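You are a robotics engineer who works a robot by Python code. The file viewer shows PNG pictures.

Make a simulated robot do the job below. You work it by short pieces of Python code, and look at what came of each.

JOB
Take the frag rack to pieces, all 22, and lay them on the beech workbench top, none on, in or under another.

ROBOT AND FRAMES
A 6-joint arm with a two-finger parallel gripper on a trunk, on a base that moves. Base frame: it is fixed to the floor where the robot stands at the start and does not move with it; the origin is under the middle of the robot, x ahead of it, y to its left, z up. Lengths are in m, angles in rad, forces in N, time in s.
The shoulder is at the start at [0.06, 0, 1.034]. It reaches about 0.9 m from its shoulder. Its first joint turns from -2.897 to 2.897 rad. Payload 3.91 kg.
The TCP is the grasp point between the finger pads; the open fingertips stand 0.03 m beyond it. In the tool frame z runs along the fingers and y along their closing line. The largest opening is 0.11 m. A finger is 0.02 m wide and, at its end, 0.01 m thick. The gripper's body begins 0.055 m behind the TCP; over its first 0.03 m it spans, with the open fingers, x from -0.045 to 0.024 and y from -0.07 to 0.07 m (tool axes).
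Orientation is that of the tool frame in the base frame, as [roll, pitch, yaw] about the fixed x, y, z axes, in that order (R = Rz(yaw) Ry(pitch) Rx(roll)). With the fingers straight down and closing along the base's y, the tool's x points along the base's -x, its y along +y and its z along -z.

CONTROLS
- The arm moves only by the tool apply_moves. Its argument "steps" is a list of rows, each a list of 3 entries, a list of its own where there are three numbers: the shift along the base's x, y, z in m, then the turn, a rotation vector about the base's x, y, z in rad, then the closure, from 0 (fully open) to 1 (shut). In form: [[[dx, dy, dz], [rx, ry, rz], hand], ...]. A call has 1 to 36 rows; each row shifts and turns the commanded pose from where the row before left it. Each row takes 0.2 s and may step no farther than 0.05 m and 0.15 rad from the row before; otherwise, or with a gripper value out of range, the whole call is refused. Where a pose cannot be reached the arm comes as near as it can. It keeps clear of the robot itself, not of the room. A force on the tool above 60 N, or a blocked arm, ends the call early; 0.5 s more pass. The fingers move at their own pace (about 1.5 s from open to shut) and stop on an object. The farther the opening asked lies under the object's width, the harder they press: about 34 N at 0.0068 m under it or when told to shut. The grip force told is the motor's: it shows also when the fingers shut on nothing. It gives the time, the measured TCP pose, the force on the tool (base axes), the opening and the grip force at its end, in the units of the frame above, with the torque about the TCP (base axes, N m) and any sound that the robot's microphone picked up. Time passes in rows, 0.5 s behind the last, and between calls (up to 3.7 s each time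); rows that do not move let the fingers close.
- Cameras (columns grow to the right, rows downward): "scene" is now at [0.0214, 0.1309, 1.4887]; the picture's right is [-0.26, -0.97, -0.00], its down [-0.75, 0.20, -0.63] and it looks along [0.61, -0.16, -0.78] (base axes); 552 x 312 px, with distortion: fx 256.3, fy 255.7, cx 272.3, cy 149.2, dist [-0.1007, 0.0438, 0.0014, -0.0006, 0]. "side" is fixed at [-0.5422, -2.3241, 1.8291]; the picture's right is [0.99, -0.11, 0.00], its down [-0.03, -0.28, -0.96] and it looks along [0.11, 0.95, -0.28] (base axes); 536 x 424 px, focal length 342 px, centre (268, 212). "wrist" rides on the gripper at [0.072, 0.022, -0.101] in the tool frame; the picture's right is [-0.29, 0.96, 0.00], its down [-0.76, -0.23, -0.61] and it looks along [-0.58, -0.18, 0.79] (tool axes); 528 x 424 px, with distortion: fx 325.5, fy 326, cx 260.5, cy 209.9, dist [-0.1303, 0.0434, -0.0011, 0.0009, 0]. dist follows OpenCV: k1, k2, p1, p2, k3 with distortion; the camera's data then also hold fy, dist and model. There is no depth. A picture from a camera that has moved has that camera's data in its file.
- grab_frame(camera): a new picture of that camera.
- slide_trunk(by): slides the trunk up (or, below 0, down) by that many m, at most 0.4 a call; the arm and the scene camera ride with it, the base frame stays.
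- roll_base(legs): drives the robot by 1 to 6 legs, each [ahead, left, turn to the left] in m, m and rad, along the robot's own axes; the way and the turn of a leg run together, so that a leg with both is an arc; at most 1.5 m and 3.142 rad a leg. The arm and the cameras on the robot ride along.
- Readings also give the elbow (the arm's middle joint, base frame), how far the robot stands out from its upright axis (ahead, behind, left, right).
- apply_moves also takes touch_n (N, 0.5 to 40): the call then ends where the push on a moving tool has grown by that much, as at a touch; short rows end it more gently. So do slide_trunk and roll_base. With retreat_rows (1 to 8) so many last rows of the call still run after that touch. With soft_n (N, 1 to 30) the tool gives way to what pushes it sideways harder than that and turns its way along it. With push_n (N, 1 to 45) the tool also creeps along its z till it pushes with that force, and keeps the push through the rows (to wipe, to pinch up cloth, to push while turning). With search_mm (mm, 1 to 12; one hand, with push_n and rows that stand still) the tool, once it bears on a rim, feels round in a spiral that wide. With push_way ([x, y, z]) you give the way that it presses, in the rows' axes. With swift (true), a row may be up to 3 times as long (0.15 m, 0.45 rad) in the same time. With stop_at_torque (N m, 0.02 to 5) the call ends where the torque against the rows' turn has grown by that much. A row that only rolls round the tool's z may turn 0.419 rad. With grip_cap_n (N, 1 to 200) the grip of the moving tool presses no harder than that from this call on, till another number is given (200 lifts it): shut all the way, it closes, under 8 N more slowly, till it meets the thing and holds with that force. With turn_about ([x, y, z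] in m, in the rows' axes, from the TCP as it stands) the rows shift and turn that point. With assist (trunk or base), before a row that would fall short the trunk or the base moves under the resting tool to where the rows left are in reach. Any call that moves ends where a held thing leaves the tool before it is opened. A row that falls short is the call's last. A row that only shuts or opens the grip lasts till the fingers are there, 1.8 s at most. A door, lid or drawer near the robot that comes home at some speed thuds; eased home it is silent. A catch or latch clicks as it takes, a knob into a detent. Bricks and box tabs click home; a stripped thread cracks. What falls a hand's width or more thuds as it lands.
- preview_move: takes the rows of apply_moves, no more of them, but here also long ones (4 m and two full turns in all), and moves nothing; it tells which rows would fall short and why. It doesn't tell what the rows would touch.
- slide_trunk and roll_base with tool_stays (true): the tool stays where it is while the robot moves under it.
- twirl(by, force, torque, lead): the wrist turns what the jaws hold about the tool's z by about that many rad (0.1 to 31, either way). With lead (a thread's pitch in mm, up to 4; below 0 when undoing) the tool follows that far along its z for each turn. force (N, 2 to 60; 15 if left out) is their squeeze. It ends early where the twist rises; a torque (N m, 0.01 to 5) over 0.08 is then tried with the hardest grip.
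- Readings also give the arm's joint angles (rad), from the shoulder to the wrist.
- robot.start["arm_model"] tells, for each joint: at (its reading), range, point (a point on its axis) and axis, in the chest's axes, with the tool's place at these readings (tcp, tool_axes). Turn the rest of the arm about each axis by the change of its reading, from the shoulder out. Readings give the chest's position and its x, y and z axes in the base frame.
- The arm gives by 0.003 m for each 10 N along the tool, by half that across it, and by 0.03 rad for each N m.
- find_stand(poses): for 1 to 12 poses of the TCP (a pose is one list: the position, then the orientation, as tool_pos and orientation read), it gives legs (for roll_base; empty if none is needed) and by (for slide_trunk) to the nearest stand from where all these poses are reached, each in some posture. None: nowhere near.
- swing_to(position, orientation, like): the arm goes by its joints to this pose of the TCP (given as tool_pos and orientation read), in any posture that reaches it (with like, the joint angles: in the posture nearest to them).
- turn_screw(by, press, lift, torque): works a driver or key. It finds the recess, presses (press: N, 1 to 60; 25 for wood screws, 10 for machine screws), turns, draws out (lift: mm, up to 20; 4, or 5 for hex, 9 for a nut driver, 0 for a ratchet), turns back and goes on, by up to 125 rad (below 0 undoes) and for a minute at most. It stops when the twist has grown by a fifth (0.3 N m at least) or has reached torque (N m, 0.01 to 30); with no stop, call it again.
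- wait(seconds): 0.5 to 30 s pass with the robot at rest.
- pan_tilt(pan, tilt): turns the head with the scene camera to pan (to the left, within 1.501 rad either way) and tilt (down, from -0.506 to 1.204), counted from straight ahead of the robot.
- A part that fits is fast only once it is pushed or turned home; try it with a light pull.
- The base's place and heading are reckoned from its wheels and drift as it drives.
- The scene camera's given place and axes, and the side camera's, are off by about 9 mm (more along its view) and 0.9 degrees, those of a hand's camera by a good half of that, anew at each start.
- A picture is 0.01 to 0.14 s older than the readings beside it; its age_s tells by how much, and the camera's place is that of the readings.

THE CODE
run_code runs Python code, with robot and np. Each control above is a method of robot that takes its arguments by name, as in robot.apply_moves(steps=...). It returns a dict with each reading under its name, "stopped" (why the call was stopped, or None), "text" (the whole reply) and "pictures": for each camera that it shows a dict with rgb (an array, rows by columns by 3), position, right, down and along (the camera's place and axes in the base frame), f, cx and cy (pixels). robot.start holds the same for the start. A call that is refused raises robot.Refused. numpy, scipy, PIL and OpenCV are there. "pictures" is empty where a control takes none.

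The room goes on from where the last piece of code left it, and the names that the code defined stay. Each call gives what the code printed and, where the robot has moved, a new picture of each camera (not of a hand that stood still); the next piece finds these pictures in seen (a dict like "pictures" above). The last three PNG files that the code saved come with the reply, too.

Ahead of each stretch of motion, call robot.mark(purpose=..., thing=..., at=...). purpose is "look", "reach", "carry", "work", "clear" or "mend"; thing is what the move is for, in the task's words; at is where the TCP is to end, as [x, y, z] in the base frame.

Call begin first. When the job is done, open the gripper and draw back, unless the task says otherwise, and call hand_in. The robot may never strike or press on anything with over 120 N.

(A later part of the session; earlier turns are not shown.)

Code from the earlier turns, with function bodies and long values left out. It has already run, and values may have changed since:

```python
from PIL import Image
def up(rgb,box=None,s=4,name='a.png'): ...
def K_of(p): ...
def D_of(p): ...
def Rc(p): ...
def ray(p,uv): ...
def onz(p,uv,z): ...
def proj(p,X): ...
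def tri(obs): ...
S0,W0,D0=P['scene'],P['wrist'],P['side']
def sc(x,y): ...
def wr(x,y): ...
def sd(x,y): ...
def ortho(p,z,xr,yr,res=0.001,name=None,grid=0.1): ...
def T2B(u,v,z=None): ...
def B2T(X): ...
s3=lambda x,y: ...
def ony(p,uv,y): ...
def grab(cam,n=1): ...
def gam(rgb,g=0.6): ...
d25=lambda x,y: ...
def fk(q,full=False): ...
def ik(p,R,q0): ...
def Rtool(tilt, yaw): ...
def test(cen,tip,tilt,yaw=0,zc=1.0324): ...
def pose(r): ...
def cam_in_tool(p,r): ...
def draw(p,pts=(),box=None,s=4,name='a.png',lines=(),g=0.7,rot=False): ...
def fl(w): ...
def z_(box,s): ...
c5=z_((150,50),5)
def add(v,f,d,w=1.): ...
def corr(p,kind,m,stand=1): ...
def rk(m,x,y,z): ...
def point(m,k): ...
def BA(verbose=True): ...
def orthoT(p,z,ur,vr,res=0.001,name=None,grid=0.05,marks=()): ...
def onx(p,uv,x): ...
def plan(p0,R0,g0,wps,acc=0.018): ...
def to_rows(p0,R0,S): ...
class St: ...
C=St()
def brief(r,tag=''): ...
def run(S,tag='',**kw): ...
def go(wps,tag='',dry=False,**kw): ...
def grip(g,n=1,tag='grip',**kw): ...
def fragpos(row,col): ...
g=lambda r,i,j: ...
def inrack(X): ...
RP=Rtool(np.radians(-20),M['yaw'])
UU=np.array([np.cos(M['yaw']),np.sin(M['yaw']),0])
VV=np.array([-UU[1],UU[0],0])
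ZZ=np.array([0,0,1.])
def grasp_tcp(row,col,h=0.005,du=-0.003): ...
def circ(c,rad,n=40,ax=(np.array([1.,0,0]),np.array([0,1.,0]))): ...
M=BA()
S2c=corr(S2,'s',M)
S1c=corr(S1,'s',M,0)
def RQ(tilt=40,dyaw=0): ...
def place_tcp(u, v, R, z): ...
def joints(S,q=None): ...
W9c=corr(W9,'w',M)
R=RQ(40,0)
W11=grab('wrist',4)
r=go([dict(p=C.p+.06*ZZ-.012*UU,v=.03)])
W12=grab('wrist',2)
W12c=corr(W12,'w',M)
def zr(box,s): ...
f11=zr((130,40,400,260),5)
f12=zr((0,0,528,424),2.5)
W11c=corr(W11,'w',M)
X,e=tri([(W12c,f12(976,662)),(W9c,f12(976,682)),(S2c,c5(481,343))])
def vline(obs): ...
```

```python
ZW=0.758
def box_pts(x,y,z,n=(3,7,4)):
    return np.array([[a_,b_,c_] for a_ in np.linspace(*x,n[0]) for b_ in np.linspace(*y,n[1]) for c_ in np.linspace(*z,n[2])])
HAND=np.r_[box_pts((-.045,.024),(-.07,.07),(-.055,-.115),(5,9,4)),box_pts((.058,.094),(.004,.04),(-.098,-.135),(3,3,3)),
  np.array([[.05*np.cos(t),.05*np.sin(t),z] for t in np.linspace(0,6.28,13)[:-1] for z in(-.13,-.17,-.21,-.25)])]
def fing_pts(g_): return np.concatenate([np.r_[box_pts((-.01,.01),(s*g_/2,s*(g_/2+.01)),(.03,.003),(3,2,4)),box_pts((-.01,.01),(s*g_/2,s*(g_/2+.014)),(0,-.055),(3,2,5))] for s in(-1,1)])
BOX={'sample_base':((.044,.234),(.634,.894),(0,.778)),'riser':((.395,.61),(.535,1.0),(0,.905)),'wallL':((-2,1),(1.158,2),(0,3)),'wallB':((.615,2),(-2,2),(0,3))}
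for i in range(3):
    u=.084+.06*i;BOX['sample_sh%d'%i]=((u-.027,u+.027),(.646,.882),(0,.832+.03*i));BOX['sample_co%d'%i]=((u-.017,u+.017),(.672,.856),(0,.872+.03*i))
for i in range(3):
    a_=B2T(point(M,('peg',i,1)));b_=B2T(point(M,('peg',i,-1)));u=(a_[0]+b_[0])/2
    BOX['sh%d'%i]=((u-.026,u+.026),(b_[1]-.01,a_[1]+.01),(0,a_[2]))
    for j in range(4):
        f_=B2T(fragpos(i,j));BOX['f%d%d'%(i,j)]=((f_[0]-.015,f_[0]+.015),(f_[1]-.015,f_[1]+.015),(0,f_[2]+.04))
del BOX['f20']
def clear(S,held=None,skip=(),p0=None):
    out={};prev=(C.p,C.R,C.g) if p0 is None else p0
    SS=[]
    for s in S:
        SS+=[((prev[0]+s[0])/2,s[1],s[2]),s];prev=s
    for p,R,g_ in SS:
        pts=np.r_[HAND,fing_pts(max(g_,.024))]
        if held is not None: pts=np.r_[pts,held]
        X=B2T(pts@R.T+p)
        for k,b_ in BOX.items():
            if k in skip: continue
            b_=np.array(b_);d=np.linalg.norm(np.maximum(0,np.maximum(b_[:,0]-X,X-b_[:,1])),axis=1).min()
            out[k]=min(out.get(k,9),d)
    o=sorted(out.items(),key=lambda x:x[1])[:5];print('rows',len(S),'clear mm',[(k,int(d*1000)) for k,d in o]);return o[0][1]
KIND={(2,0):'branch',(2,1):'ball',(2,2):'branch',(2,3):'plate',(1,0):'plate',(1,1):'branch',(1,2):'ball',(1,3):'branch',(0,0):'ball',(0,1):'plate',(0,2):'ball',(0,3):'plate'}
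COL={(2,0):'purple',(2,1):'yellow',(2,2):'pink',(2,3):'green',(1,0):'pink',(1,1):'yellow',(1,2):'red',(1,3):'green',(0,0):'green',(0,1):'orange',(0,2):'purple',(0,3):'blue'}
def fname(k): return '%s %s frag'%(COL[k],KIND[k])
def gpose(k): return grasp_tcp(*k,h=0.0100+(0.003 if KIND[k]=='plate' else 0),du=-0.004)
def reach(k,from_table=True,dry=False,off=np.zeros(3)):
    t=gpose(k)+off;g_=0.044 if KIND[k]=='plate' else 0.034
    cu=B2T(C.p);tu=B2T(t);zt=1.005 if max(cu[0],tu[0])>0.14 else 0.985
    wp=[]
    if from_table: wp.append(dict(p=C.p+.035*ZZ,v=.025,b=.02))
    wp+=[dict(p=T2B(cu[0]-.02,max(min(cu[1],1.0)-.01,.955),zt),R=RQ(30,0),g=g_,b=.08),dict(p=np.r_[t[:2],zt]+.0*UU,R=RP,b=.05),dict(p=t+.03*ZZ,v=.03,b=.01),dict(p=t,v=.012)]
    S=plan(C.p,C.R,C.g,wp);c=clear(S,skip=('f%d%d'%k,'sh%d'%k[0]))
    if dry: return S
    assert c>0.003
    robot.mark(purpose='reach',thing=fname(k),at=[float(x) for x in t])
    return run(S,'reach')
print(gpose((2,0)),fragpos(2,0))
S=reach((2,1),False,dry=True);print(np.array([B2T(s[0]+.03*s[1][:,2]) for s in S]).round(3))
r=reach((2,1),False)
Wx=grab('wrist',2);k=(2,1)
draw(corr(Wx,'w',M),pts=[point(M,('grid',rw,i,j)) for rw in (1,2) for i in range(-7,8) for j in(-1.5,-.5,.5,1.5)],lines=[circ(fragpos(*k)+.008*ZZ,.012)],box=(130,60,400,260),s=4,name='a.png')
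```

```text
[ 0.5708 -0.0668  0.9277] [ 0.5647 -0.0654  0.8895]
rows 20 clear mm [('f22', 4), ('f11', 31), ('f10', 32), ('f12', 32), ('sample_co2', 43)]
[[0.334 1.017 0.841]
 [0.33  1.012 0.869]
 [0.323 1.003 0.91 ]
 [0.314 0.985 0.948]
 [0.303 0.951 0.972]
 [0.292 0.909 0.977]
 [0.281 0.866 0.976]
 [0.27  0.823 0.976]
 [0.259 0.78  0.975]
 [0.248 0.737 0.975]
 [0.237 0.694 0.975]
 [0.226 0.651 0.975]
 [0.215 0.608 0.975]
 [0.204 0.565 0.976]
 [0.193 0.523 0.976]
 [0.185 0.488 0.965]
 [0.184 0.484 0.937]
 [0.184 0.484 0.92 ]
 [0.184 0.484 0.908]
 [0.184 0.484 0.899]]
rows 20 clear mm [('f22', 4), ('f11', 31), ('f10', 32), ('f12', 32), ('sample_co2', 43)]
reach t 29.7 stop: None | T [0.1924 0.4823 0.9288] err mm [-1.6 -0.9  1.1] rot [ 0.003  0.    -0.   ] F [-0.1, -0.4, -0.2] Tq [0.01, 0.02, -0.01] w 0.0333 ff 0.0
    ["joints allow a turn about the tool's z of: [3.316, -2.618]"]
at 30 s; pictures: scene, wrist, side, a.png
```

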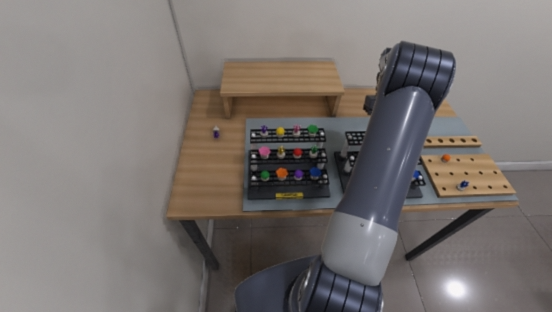

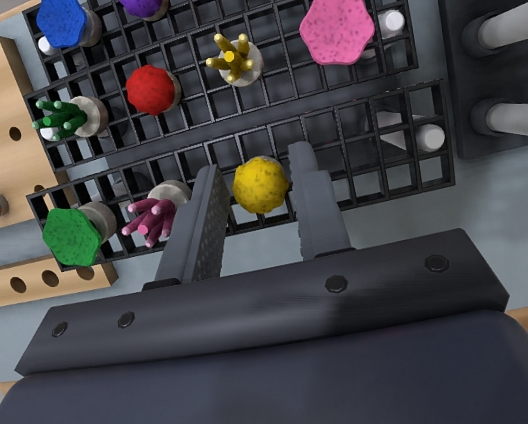

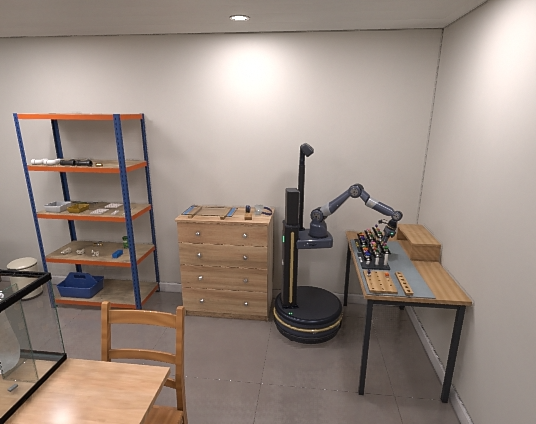

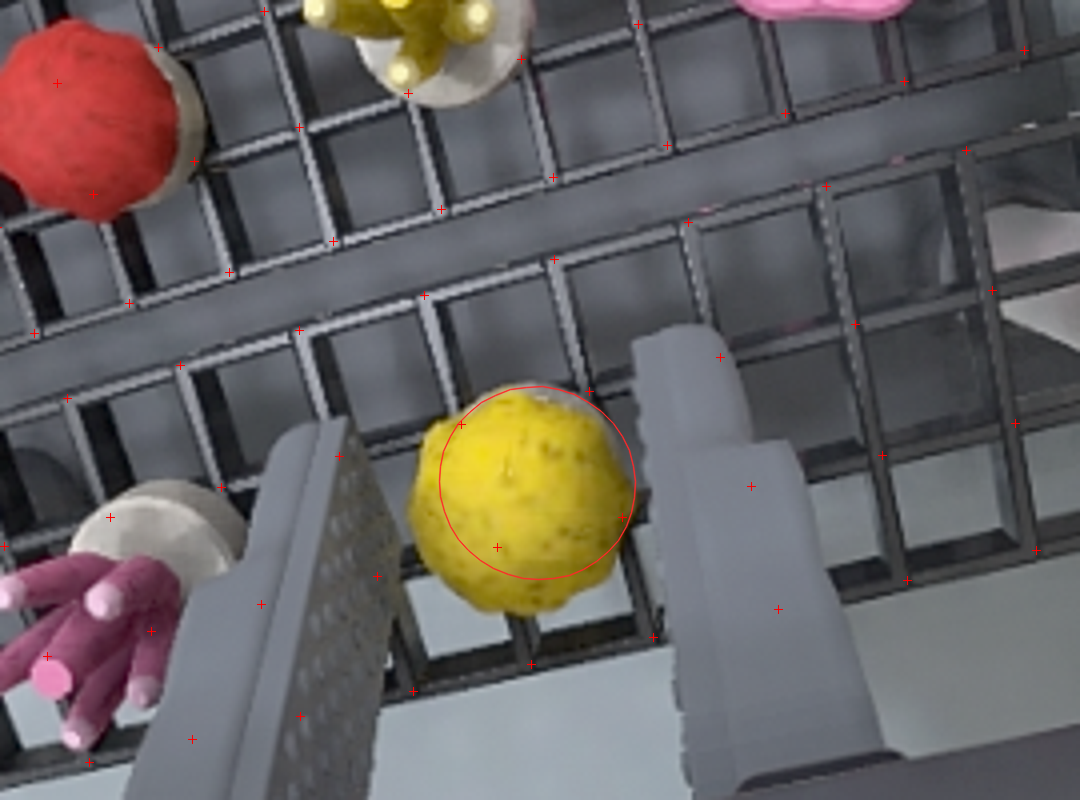

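```python
def held_frag(k):
    t=gpose(k);o=fragpos(*k)
    P_=[o+z*ZZ+r_*(np.cos(a_)*UU+np.sin(a_)*VV) for z,r_ in [(-.02,.006),(0,.012),(.026,.016),(.04,.012)] for a_ in np.arange(8)*np.pi/4]
    return (np.array(P_)-t)@RP
def close(k,lo=0.02,hi=0.036,cap=8):
    r=run([(C.p,C.R,0.0)],'close',grip_cap_n=cap)
    assert lo<r['grip_width']<hi and not r['stopped'],r['grip_width']
    return r
def carry(k,u,v,z=0.794,dyaw=0,dry=False):
    R=RQ(40,dyaw);pl=T2B(u,v,z);zt=1.025 if max(u,B2T(C.p)[0])>0.14 else 1.005
    wp=[dict(p=C.p+.02*ZZ,v=.012,b=.005),dict(p=np.r_[C.p[:2],zt],b=.04),dict(p=T2B(u-.03,max(v-.03,.962),zt-.01),R=RQ(30,dyaw),b=.08),dict(p=pl+.05*ZZ-.005*UU,R=R,b=.025),dict(p=pl+.012*ZZ,v=.025,b=.004),dict(p=pl,v=.008)]
    S=plan(C.p,C.R,C.g,wp);BOX.pop('f%d%d'%k,None);c=clear(S,held=held_frag(k),skip=('sh%d'%k[0],))
    if dry: return S
    assert c>0.002
    robot.mark(purpose='carry',thing=fname(k),at=[float(x) for x in pl])
    return run(S,'carry')
def release(k,g_=None):
    w=C.r['grip_width'];g_=g_ or w+0.010
    robot.mark(purpose='clear',thing=fname(k),at=[float(x) for x in C.p+.035*ZZ])
    return run([(C.p,C.R,w+.004),(C.p,C.R,w+.007),(C.p,C.R,g_)],'open')
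k=(2,1);close(k)
S=carry(k,0.345,0.96,dry=True);print(np.array([B2T(s[0]+.03*s[1][:,2]) for s in S]).round(3))
r=carry(k,0.345,0.96)
Wa=grab('wrist',2)
if not r['stopped']:
    r=release(k)
    Wb=grab('wrist',2)
    im=np.hstack([draw(w_,box=(130,40,400,260),s=3,name=None,g=.6,rot=True) for w_ in(Wa,Wb)]);Image.fromarray(im).save('a.png')
```

```text
close t 30.7 stop: None | T [0.1914 0.4816 0.9285] err mm [-2.7 -1.3  0.8] rot [0.002 0.003 0.   ] F [0.3, -0.3, 0.5] Tq [0.0, -0.03, -0.01] w 0.0248 ff 7.7
    ['mean force: [-0.05, 0.13, 0.09]', "joints allow a turn about the tool's z of: [3.316, -2.618]"]
rows 22 clear mm [('riser', 0), ('f22', 9), ('sample_sh2', 21), ('sh1', 30), ('f11', 32)]
[[0.184 0.484 0.909]
 [0.184 0.484 0.923]
 [0.184 0.484 0.952]
 [0.187 0.496 0.989]
 [0.2   0.537 0.995]
 [0.213 0.578 0.993]
 [0.225 0.62  0.992]
 [0.238 0.662 0.991]
 [0.251 0.703 0.99 ]
 [0.264 0.745 0.99 ]
 [0.277 0.787 0.989]
 [0.289 0.828 0.989]
 [0.302 0.87  0.989]
 [0.315 0.911 0.986]
 [0.329 0.946 0.966]
 [0.34  0.96  0.928]
 [0.348 0.961 0.886]
 [0.355 0.96  0.845]
 [0.36  0.96  0.812]
 [0.363 0.96  0.789]
 [0.364 0.96  0.778]
 [0.364 0.96  0.771]]
rows 22 clear mm [('riser', 0), ('f22', 9), ('sample_sh2', 21), ('sh1', 30), ('f11', 32)]
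Traceback (most recent call last):
  File "code30", line 24, in <module>
    r=carry(k,0.345,0.96)
  File "code30", line 15, in carry
    assert c>0.002
           ^^^^^^^
AssertionError
at 31 s; pictures: scene, wrist, side
```

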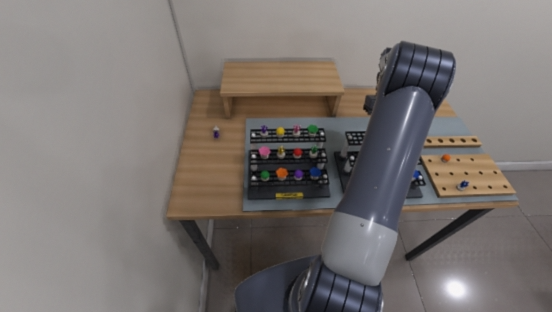

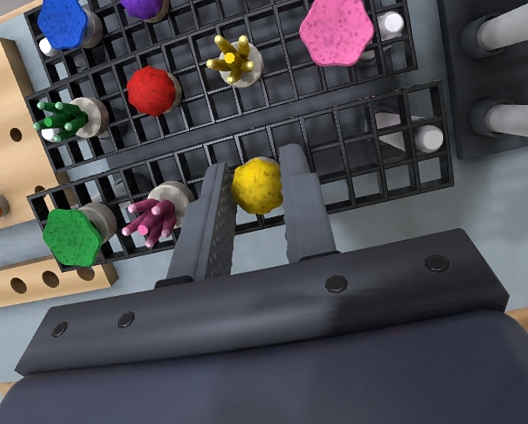

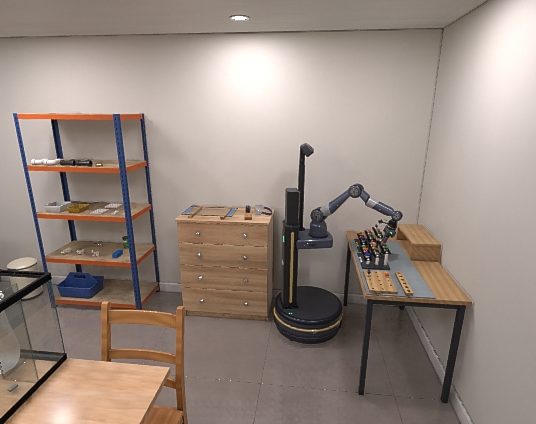

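```python
BOX['riser']=((.395,.61),(.535,1.0),(.88,.905));BOX['riserlegs']=((.412,.61),(.54,.992),(0,.9))
C.p=C.p+np.array([-.0013,-.001,.0007])
def run(S,tag='',**kw):
    rows=to_rows(C.p,C.R,S); assert len(rows)<=36,len(rows)
    r=robot.apply_moves(steps=rows,**kw);C.r=r
    C.p,C.R,C.g=S[-1];t=pose(r)[0]
    print(tag,'t',r['t'],'stop:',r['stopped'],'| T',B2T(t),'err',((t-C.p)*1000).round(1),'F',r['ft_force'],'Tq',r['ft_torque'],'w',r['grip_width'],'ff',r['finger_force'],
      [l for l in r['text'].split('\n') if l.split(':')[0] not in ('t','tool_pos','orientation','ft_force','ft_torque','grip_width','finger_force','joint angles','elbow','trunk travel left (down, up)','robot x, y, heading','stands out','chest position','chest axes','head pan, tilt',"joints allow a turn about the tool's z of") and not l.startswith('stopped')])
    if r['stopped']: C.p=t
    elif np.linalg.norm(r['ft_force'])<2 and np.linalg.norm(t-C.p)<.004: C.p=C.p+0.2*(t-C.p)
    return r
def pair(ws,box=(130,40,400,260),s=3,name='a.png',rot=True):
    Image.fromarray(np.hstack([draw(w_,box=box,s=s,name=None,g=.6,rot=rot) for w_ in ws])).save(name)
r=carry(k,0.34,0.96)
Wa=grab('wrist',2)
if not r['stopped']:
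    r=release(k)
    Wb=grab('wrist',2);pair([Wa,Wb])
```

```text
rows 22 clear mm [('f22', 7), ('sample_sh2', 16), ('riser', 21), ('riserlegs', 21), ('sh1', 30)]
carry t 35.6 stop: None | T [0.3395 0.9635 0.7916] err [ 0.3  3.6 -2.4] F [-0.3, -0.3, 0.3] Tq [0.02, -0.04, -0.02] w 0.0248 ff 8.1 []
open t 37.0 stop: None | T [0.3399 0.9619 0.7919] err [ 0.4  1.9 -2.1] F [-0.5, -0.9, 0.3] Tq [-0.01, 0.01, 0.02] w 0.0345 ff 0.1 ['mean force: [-0.04, -0.1, -0.28]']
at 37 s; pictures: scene, wrist, side, a.png
```

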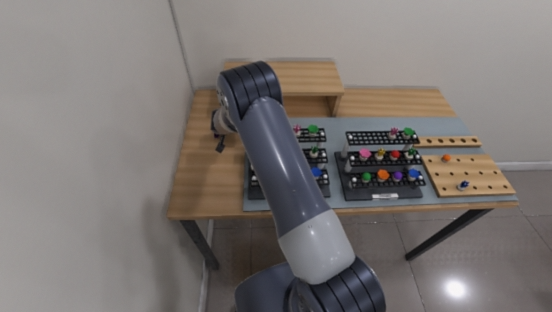

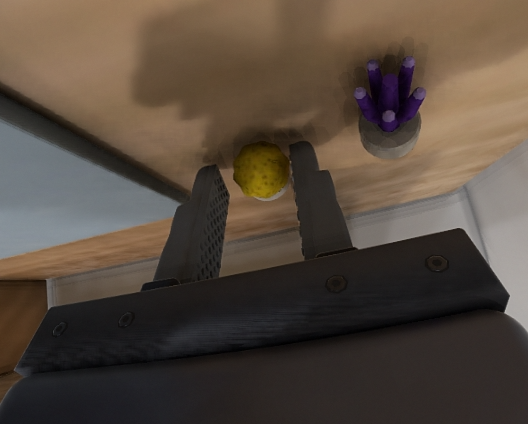

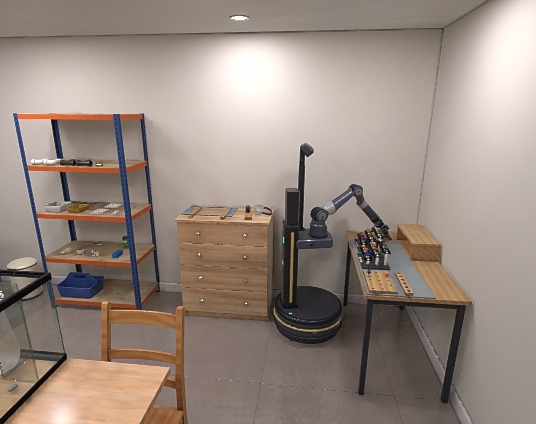

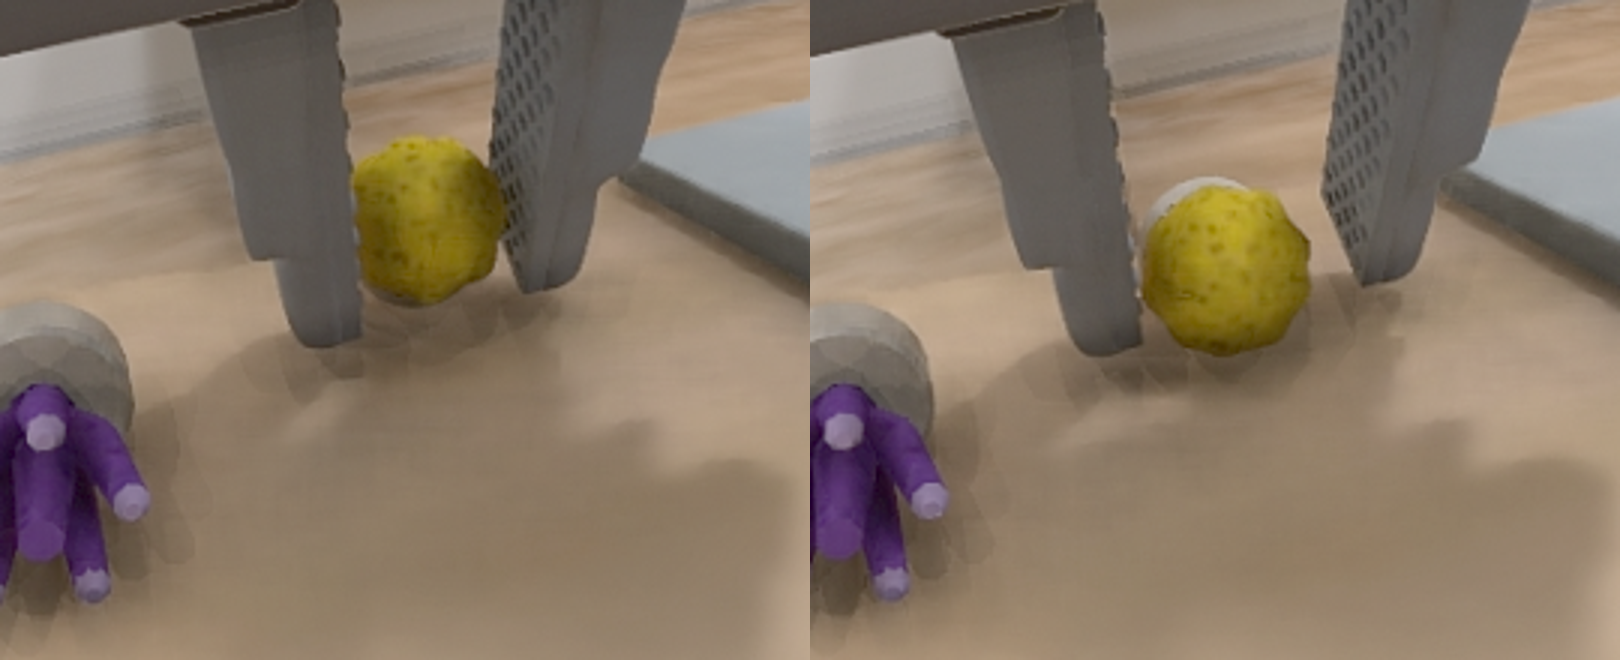

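```python
def look_pick(k,name='a.png'):
    Wx=grab('wrist',2)
    draw(corr(Wx,'w',M),pts=[point(M,('grid',k[0],i,j)) for i in range(-7,8) for j in(-1.5,-.5,.5,1.5)],lines=[circ(fragpos(*k)+.008*ZZ,.012)],box=(150,90,380,250),s=3,name=name)
    return Wx
def look_B(name='b.png'):
    Sx=grab('scene',6);orthoT(corr(Sx,'s',M),ZW+.01,(-0.03,0.45),(0.85,1.18),0.0007,name);return Sx
k=(2,2);r=reach(k);look_pick(k);look_B()
```

```text
rows 22 clear mm [('f23', 4), ('sample_sh2', 18), ('f12', 31), ('f11', 32), ('f13', 32)]
reach t 42.6 stop: None | T [0.1936 0.435  0.9283] err [0.2 1.6 0.6] F [-0.2, 0.1, -0.1] Tq [0.0, -0.01, 0.0] w 0.0345 ff 0.0 []
at 43 s; pictures: scene, wrist, side, a.png, b.png
```

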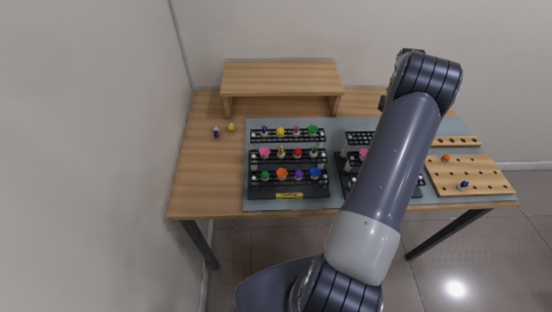

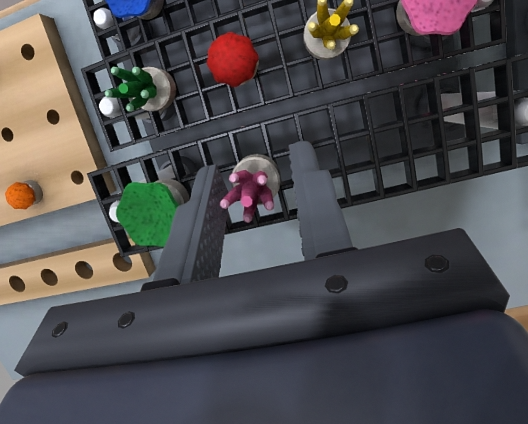

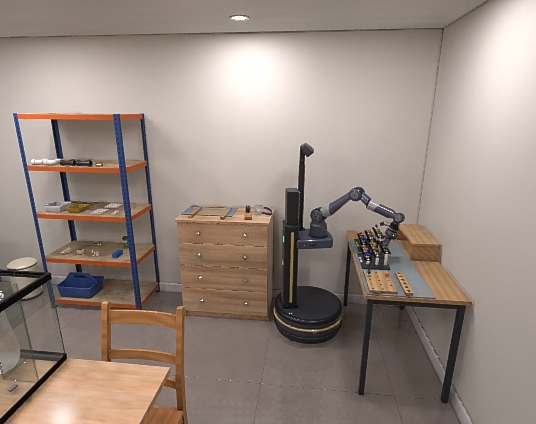

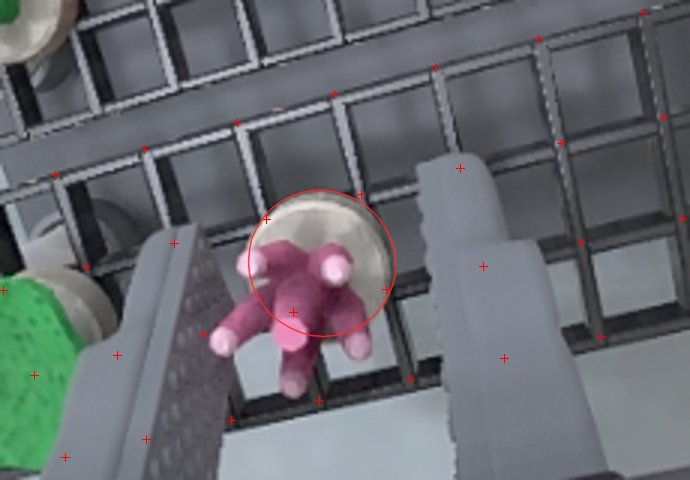

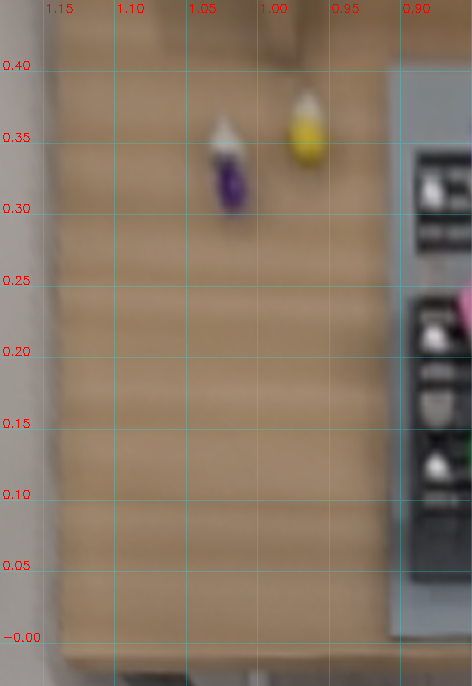

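```python
close(k,cap=10)
r=carry(k,0.35,1.076,dyaw=8)
Wa=grab('wrist',2)
if not r['stopped']:
    r=release(k)
    Wb=grab('wrist',2);pair([Wa,Wb],s=2.5)
```

```text
close t 44.0 stop: None | T [0.1938 0.4348 0.9286] err [0.3 1.  0.8] F [0.3, -0.4, 0.6] Tq [-0.02, 0.02, 0.0] w 0.0232 ff 8.4 ['mean force: [0.08, 0.16, 0.05]']
rows 25 clear mm [('f23', 9), ('wallL', 12), ('sh1', 31), ('f12', 32), ('f11', 35)]
carry t 50.0 stop: None | T [0.3499 1.0773 0.7945] err [0.2 1.3 0.5] F [0.1, -0.1, 0.0] Tq [-0.01, 0.0, -0.01] w 0.0232 ff 8.7 []
open t 51.2 stop: None | T [0.3498 1.0772 0.795 ] err [0.1 0.9 0.9] F [0.9, -0.2, -0.2] Tq [0.02, 0.02, -0.04] w 0.0329 ff 0.0 ['mean force: [0.19, 0.03, 0.15]']
at 51 s; pictures: scene, wrist, side, a.png
```

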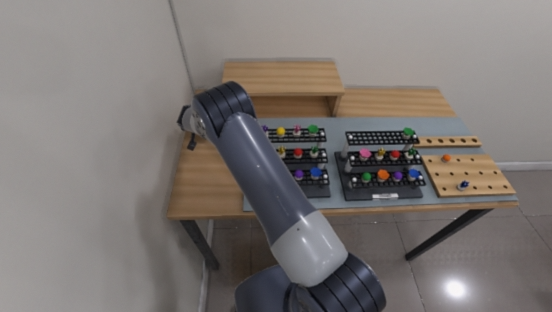

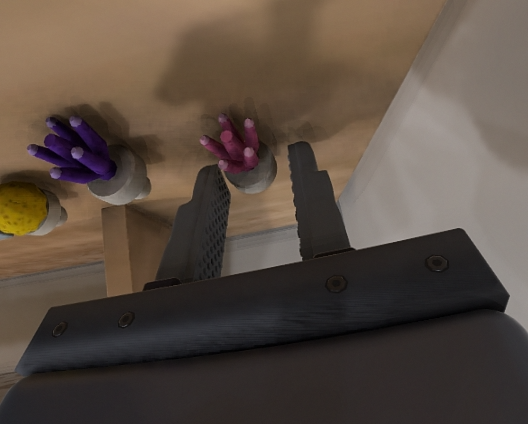

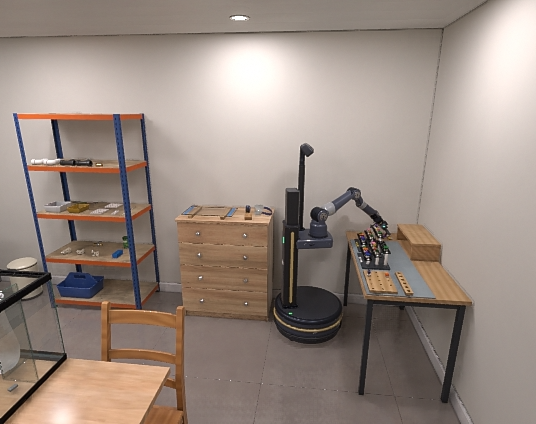

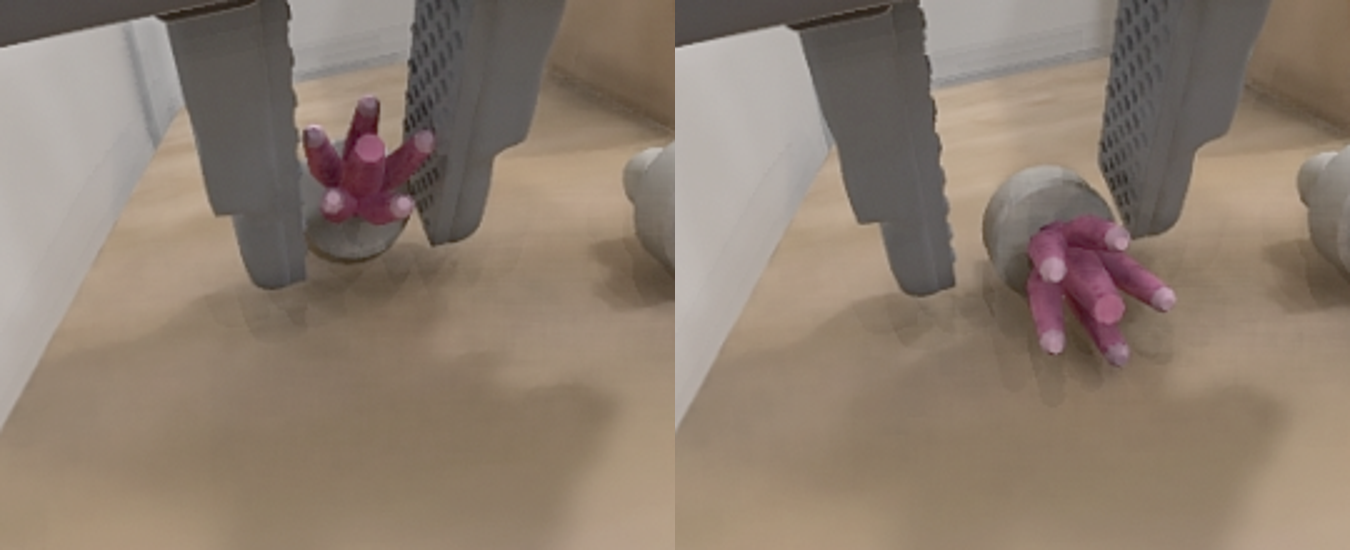

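```python
k=(2,3);S=reach(k,dry=True);print(robot.preview_move(steps=to_rows(C.p,C.R,S))['text'])
r=reach(k);look_pick(k);look_B()
```

```text
rows 24 clear mm [('wallL', 12), ('riser', 28), ('f12', 32), ('f13', 33), ('riserlegs', 46)]
every row is in reach
rows 24 clear mm [('wallL', 12), ('riser', 28), ('f12', 32), ('f13', 33), ('riserlegs', 46)]
reach t 56.4 stop: None | T [0.1939 0.3833 0.929 ] err [ 0.1  0.1 -1.7] F [0.3, -0.2, 2.6] Tq [-0.06, -0.01, 0.0] w 0.044 ff 0.3 []
at 56 s; pictures: scene, wrist, side, a.png, b.png
```

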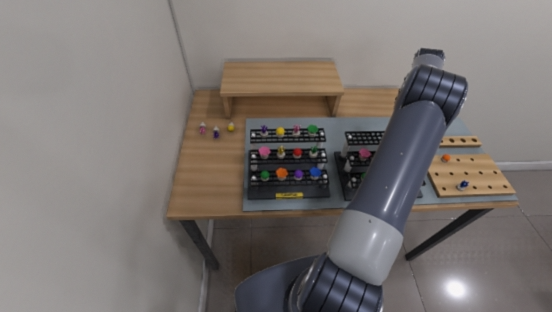

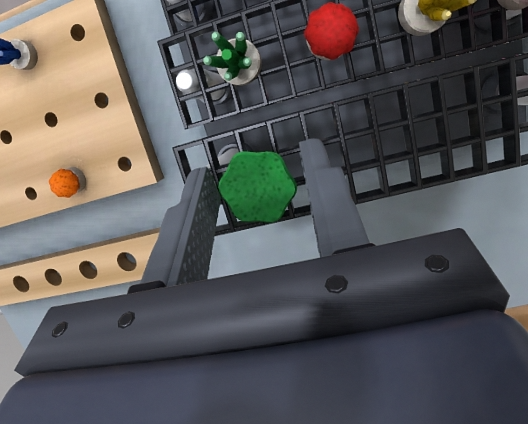

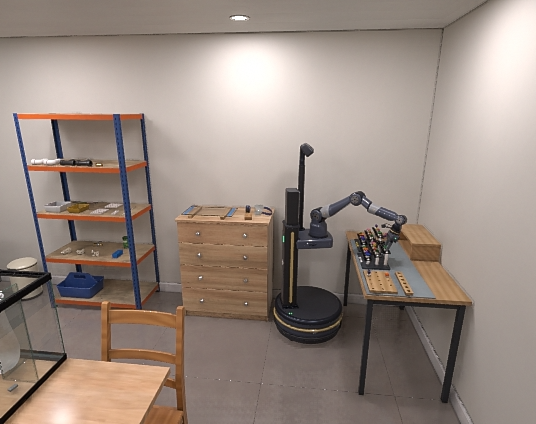

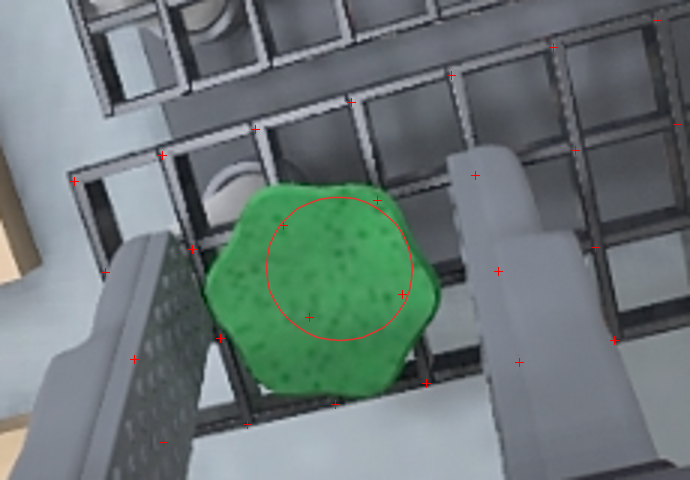

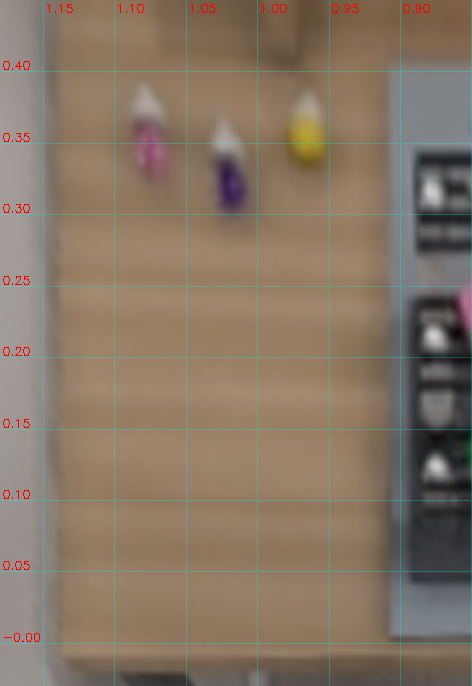

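```python
p=C.p+.0035*ZZ
r=run([(p,RP,.044),(p,RP,0.)],'close',grip_cap_n=8)
Wa=grab('wrist',2)
assert .026<r['grip_width']<.038
def gpose(k): return grasp_tcp(*k,h=0.0100+(0.0055 if KIND[k]=='plate' else 0),du=-0.004)
r=carry(k,0.243,1.02,z=0.802)
Wb=grab('wrist',2)
R=C.R;S=[(C.p-ZZ*0.002*i,R,0.) for i in range(1,9)]
r=run(S,'down',touch_n=1.5)
Wc=grab('wrist',2);pair([Wa,Wb,Wc],s=2)
```

```text
close t 58.3 stop: None | T [0.1941 0.3834 0.9323] err [ 0.3  0.1 -1.9] F [0.3, 0.1, 0.1] Tq [-0.02, -0.02, -0.01] w 0.0317 ff 6.6 []
rows 24 clear mm [('sample_co2', 25), ('sh1', 31), ('f13', 33), ('f12', 37), ('sample_sh2', 64)]
carry t 64.2 stop: None | T [0.2412 1.0218 0.801 ] err [-1.3  2.1 -1. ] F [0.4, -0.1, -0.1] Tq [0.0, 0.03, -0.01] w 0.0317 ff 7.7 []
down t 66.0 stop: stopped in row 6: the force on the tool changed by as much as was asked; the commanded pose now lies on the row's line, as far along as the tool got | T [0.244  1.0207 0.7934] err [1.4 0.  7.6] F [0.0, 0.0, 0.7] Tq [-0.01, -0.02, 0.01] w 0.0317 ff 7.3 []
at 66 s; pictures: scene, wrist, side, a.png
```

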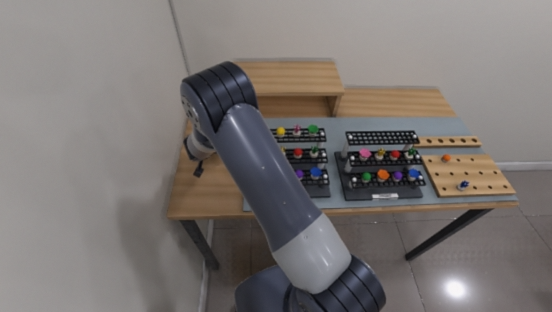

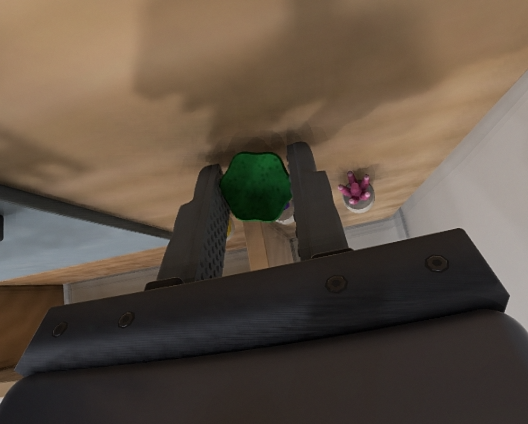

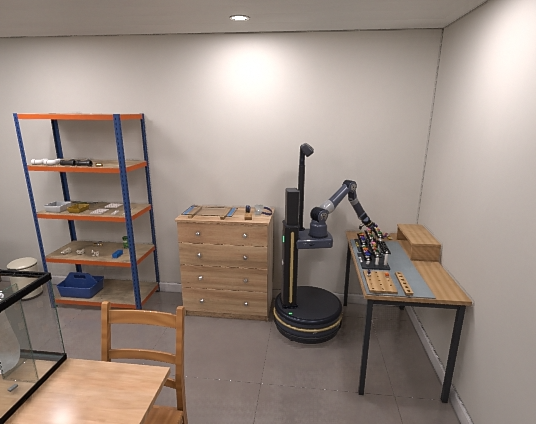

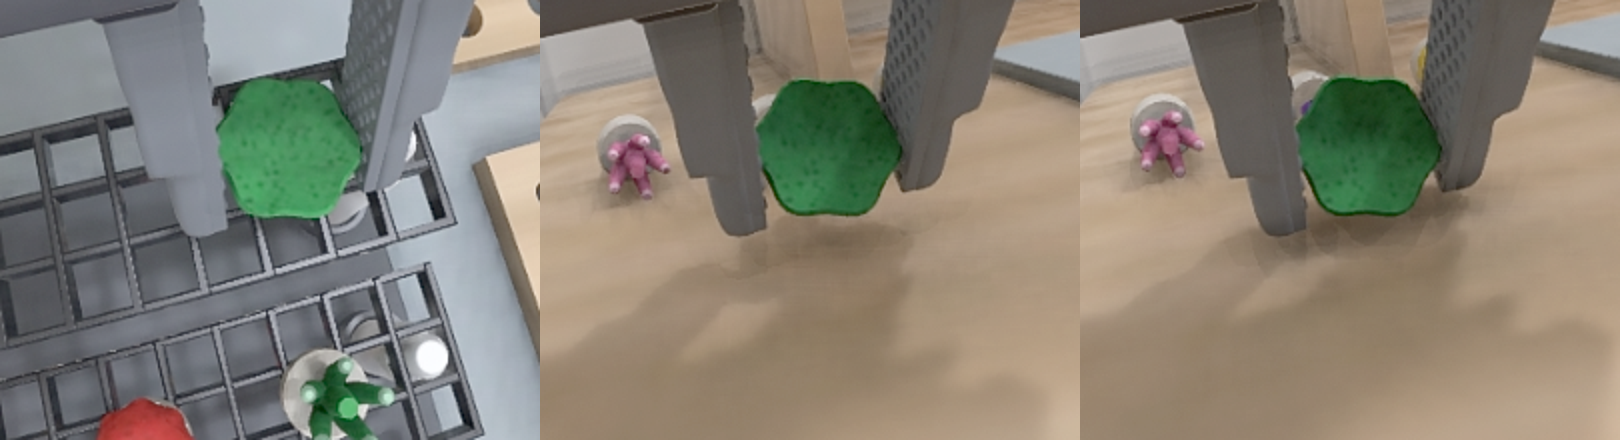

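```python
r=release(k)
Wb=grab('wrist',1);Wc=grab('wrist',1);pair([Wb,Wc],s=2.5,name='c.png')
print(np.abs(Wb['rgb'].astype(int)-Wc['rgb']).mean())
```

```text
open t 66.8 stop: None | T [0.244  1.0206 0.7935] err [-0.1 -0.1  0.1] F [0.0, 0.4, -0.2] Tq [-0.01, 0.0, -0.02] w 0.0417 ff 0.0 ['mean force: [-0.06, -0.07, 0.26]']
8.241328378120832
at 67 s; pictures: scene, wrist, side, c.png
```

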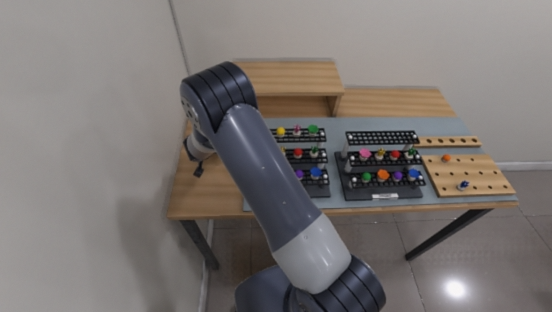

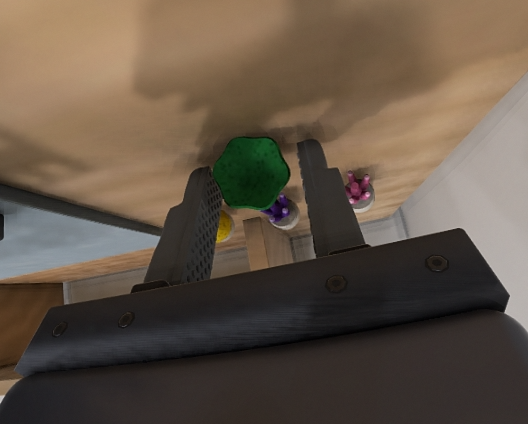

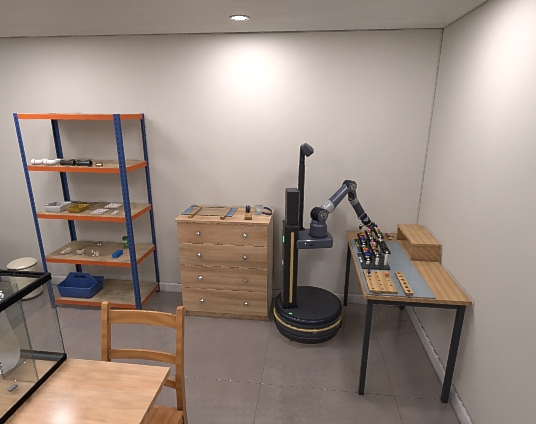

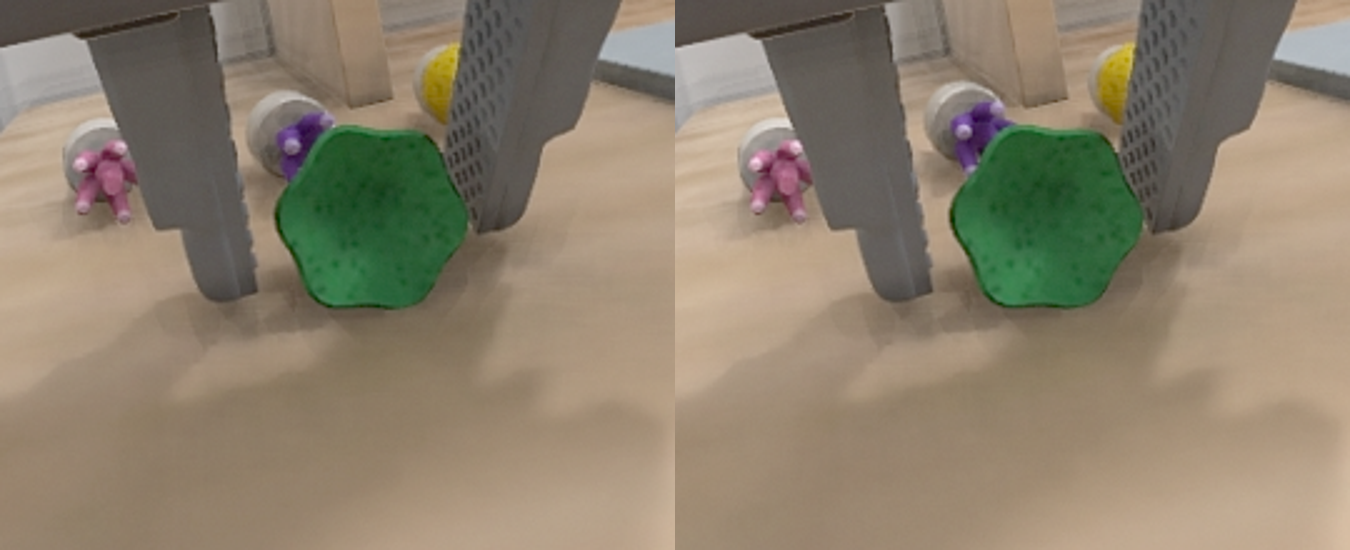

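```python
ws=[robot.grab_frame(camera='wrist') for i in range(4)];print([w['taken'] for w in ws])
pair([Wc]+[w['pictures']['wrist'] for w in ws],box=(210,160,320,260),s=3,name='c.png')
```

```text
['', '', '', '']
at 67 s; pictures: c.png
```

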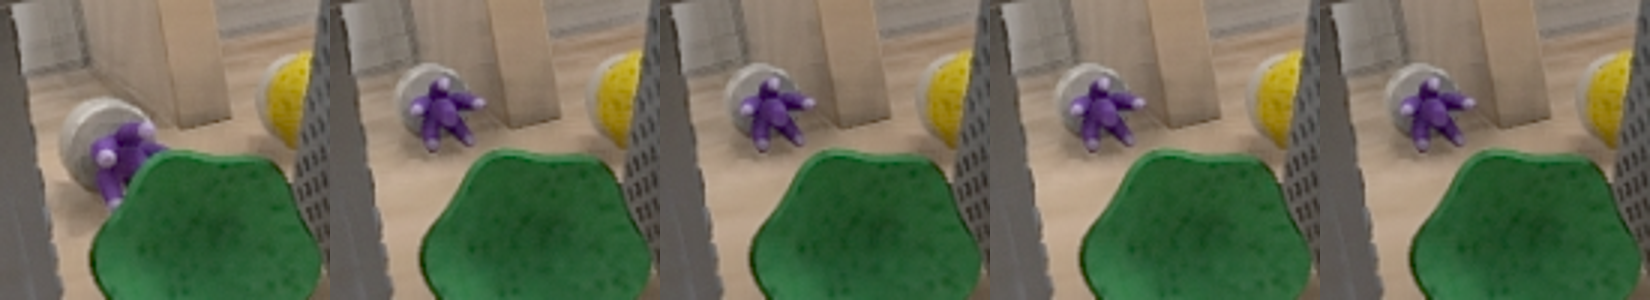

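```python
Wd=grab('wrist',6);Wdc=corr(Wd,'w',M)
draw(Wd,box=(200,150,400,260),s=7,name='a.png',g=.6,rot=True)
f_=zr((210,160,320,260),3)
for nm,w_,uv in [('before',Wc,(107,143)),('now',Wd,(432-330,101))]:
    p_=corr(w_,'w',M);print(nm,B2T(p_['position']),B2T(onz(p_,f_(*uv),0.771)))
print([B2T(onz(corr(w_,'w',M),f_(300,100),0.771)) for w_ in(Wc,Wd)])
```

```text
before [0.1176 1.0458 0.8227] [0.3555 1.019  0.771 ]
now [0.1175 1.0457 0.8226] [0.4164 1.011  0.771 ]
[array([0.3554, 0.9674, 0.771 ]), array([0.3547, 0.9675, 0.771 ])]
at 67 s; pictures: a.png
```

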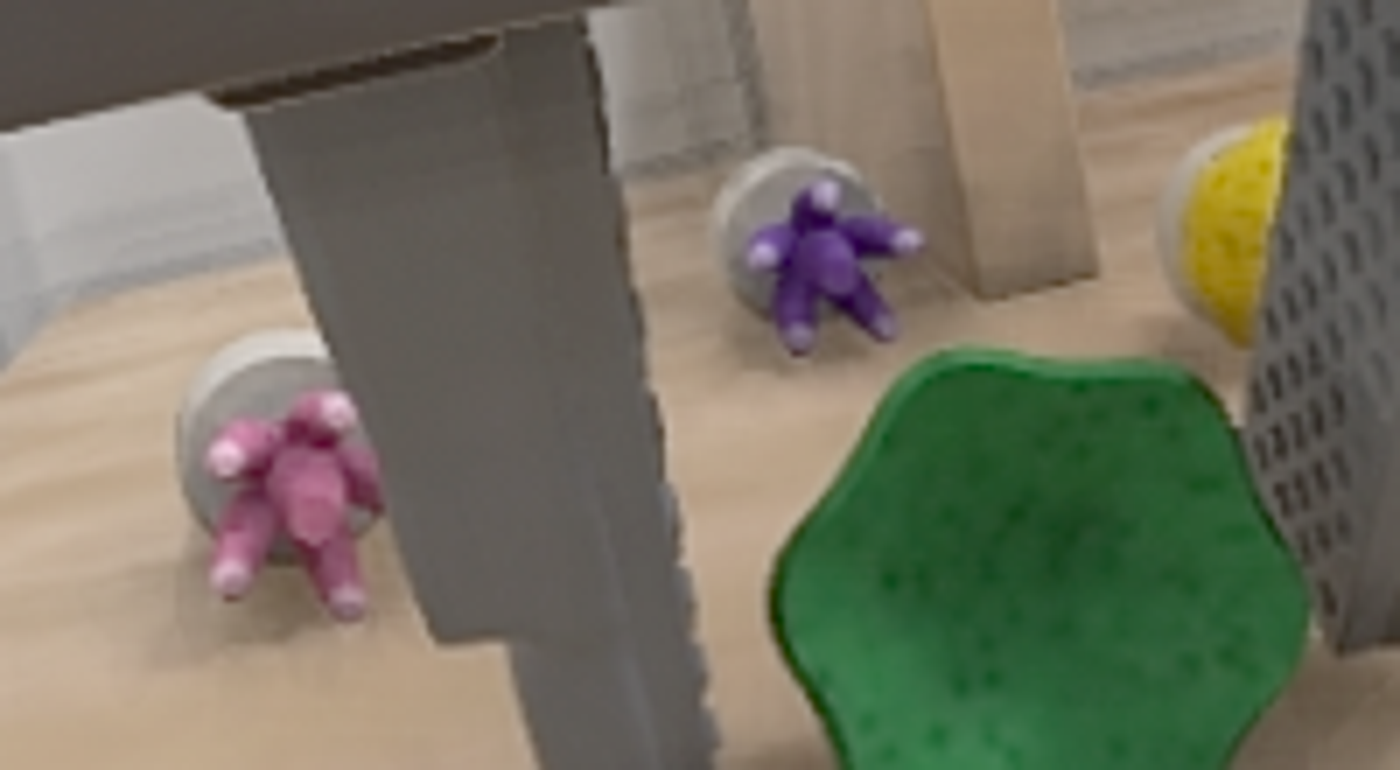

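```python
k=(1,0);r=reach(k);look_pick(k);look_B()
```

```text
rows 21 clear mm [('f11', 0), ('sh2', 20), ('f01', 33), ('f00', 33), ('sample_co2', 41)]
Traceback (most recent call last):
  File "code39", line 2, in <module>
    k=(1,0);r=reach(k);look_pick(k);look_B()
              ~~~~~^^^
  File "code29", line 43, in reach
    assert c>0.003
           ^^^^^^^
AssertionError
at 67 s; pictures: none, as the robot has not moved
```

```python
k=(1,1);r=reach(k);look_pick(k);look_B()
```

```text
rows 22 clear mm [('f10', 4), ('f12', 4), ('sh2', 18), ('f01', 31), ('f00', 32)]
reach t 72.9 stop: None | T [0.1333 0.4834 0.8984] err [-0.3 -0.   0.4] F [0.0, -0.9, -0.3] Tq [-0.01, -0.04, 0.01] w 0.0341 ff 0.0 []
at 73 s; pictures: scene, wrist, side, a.png, b.png
```

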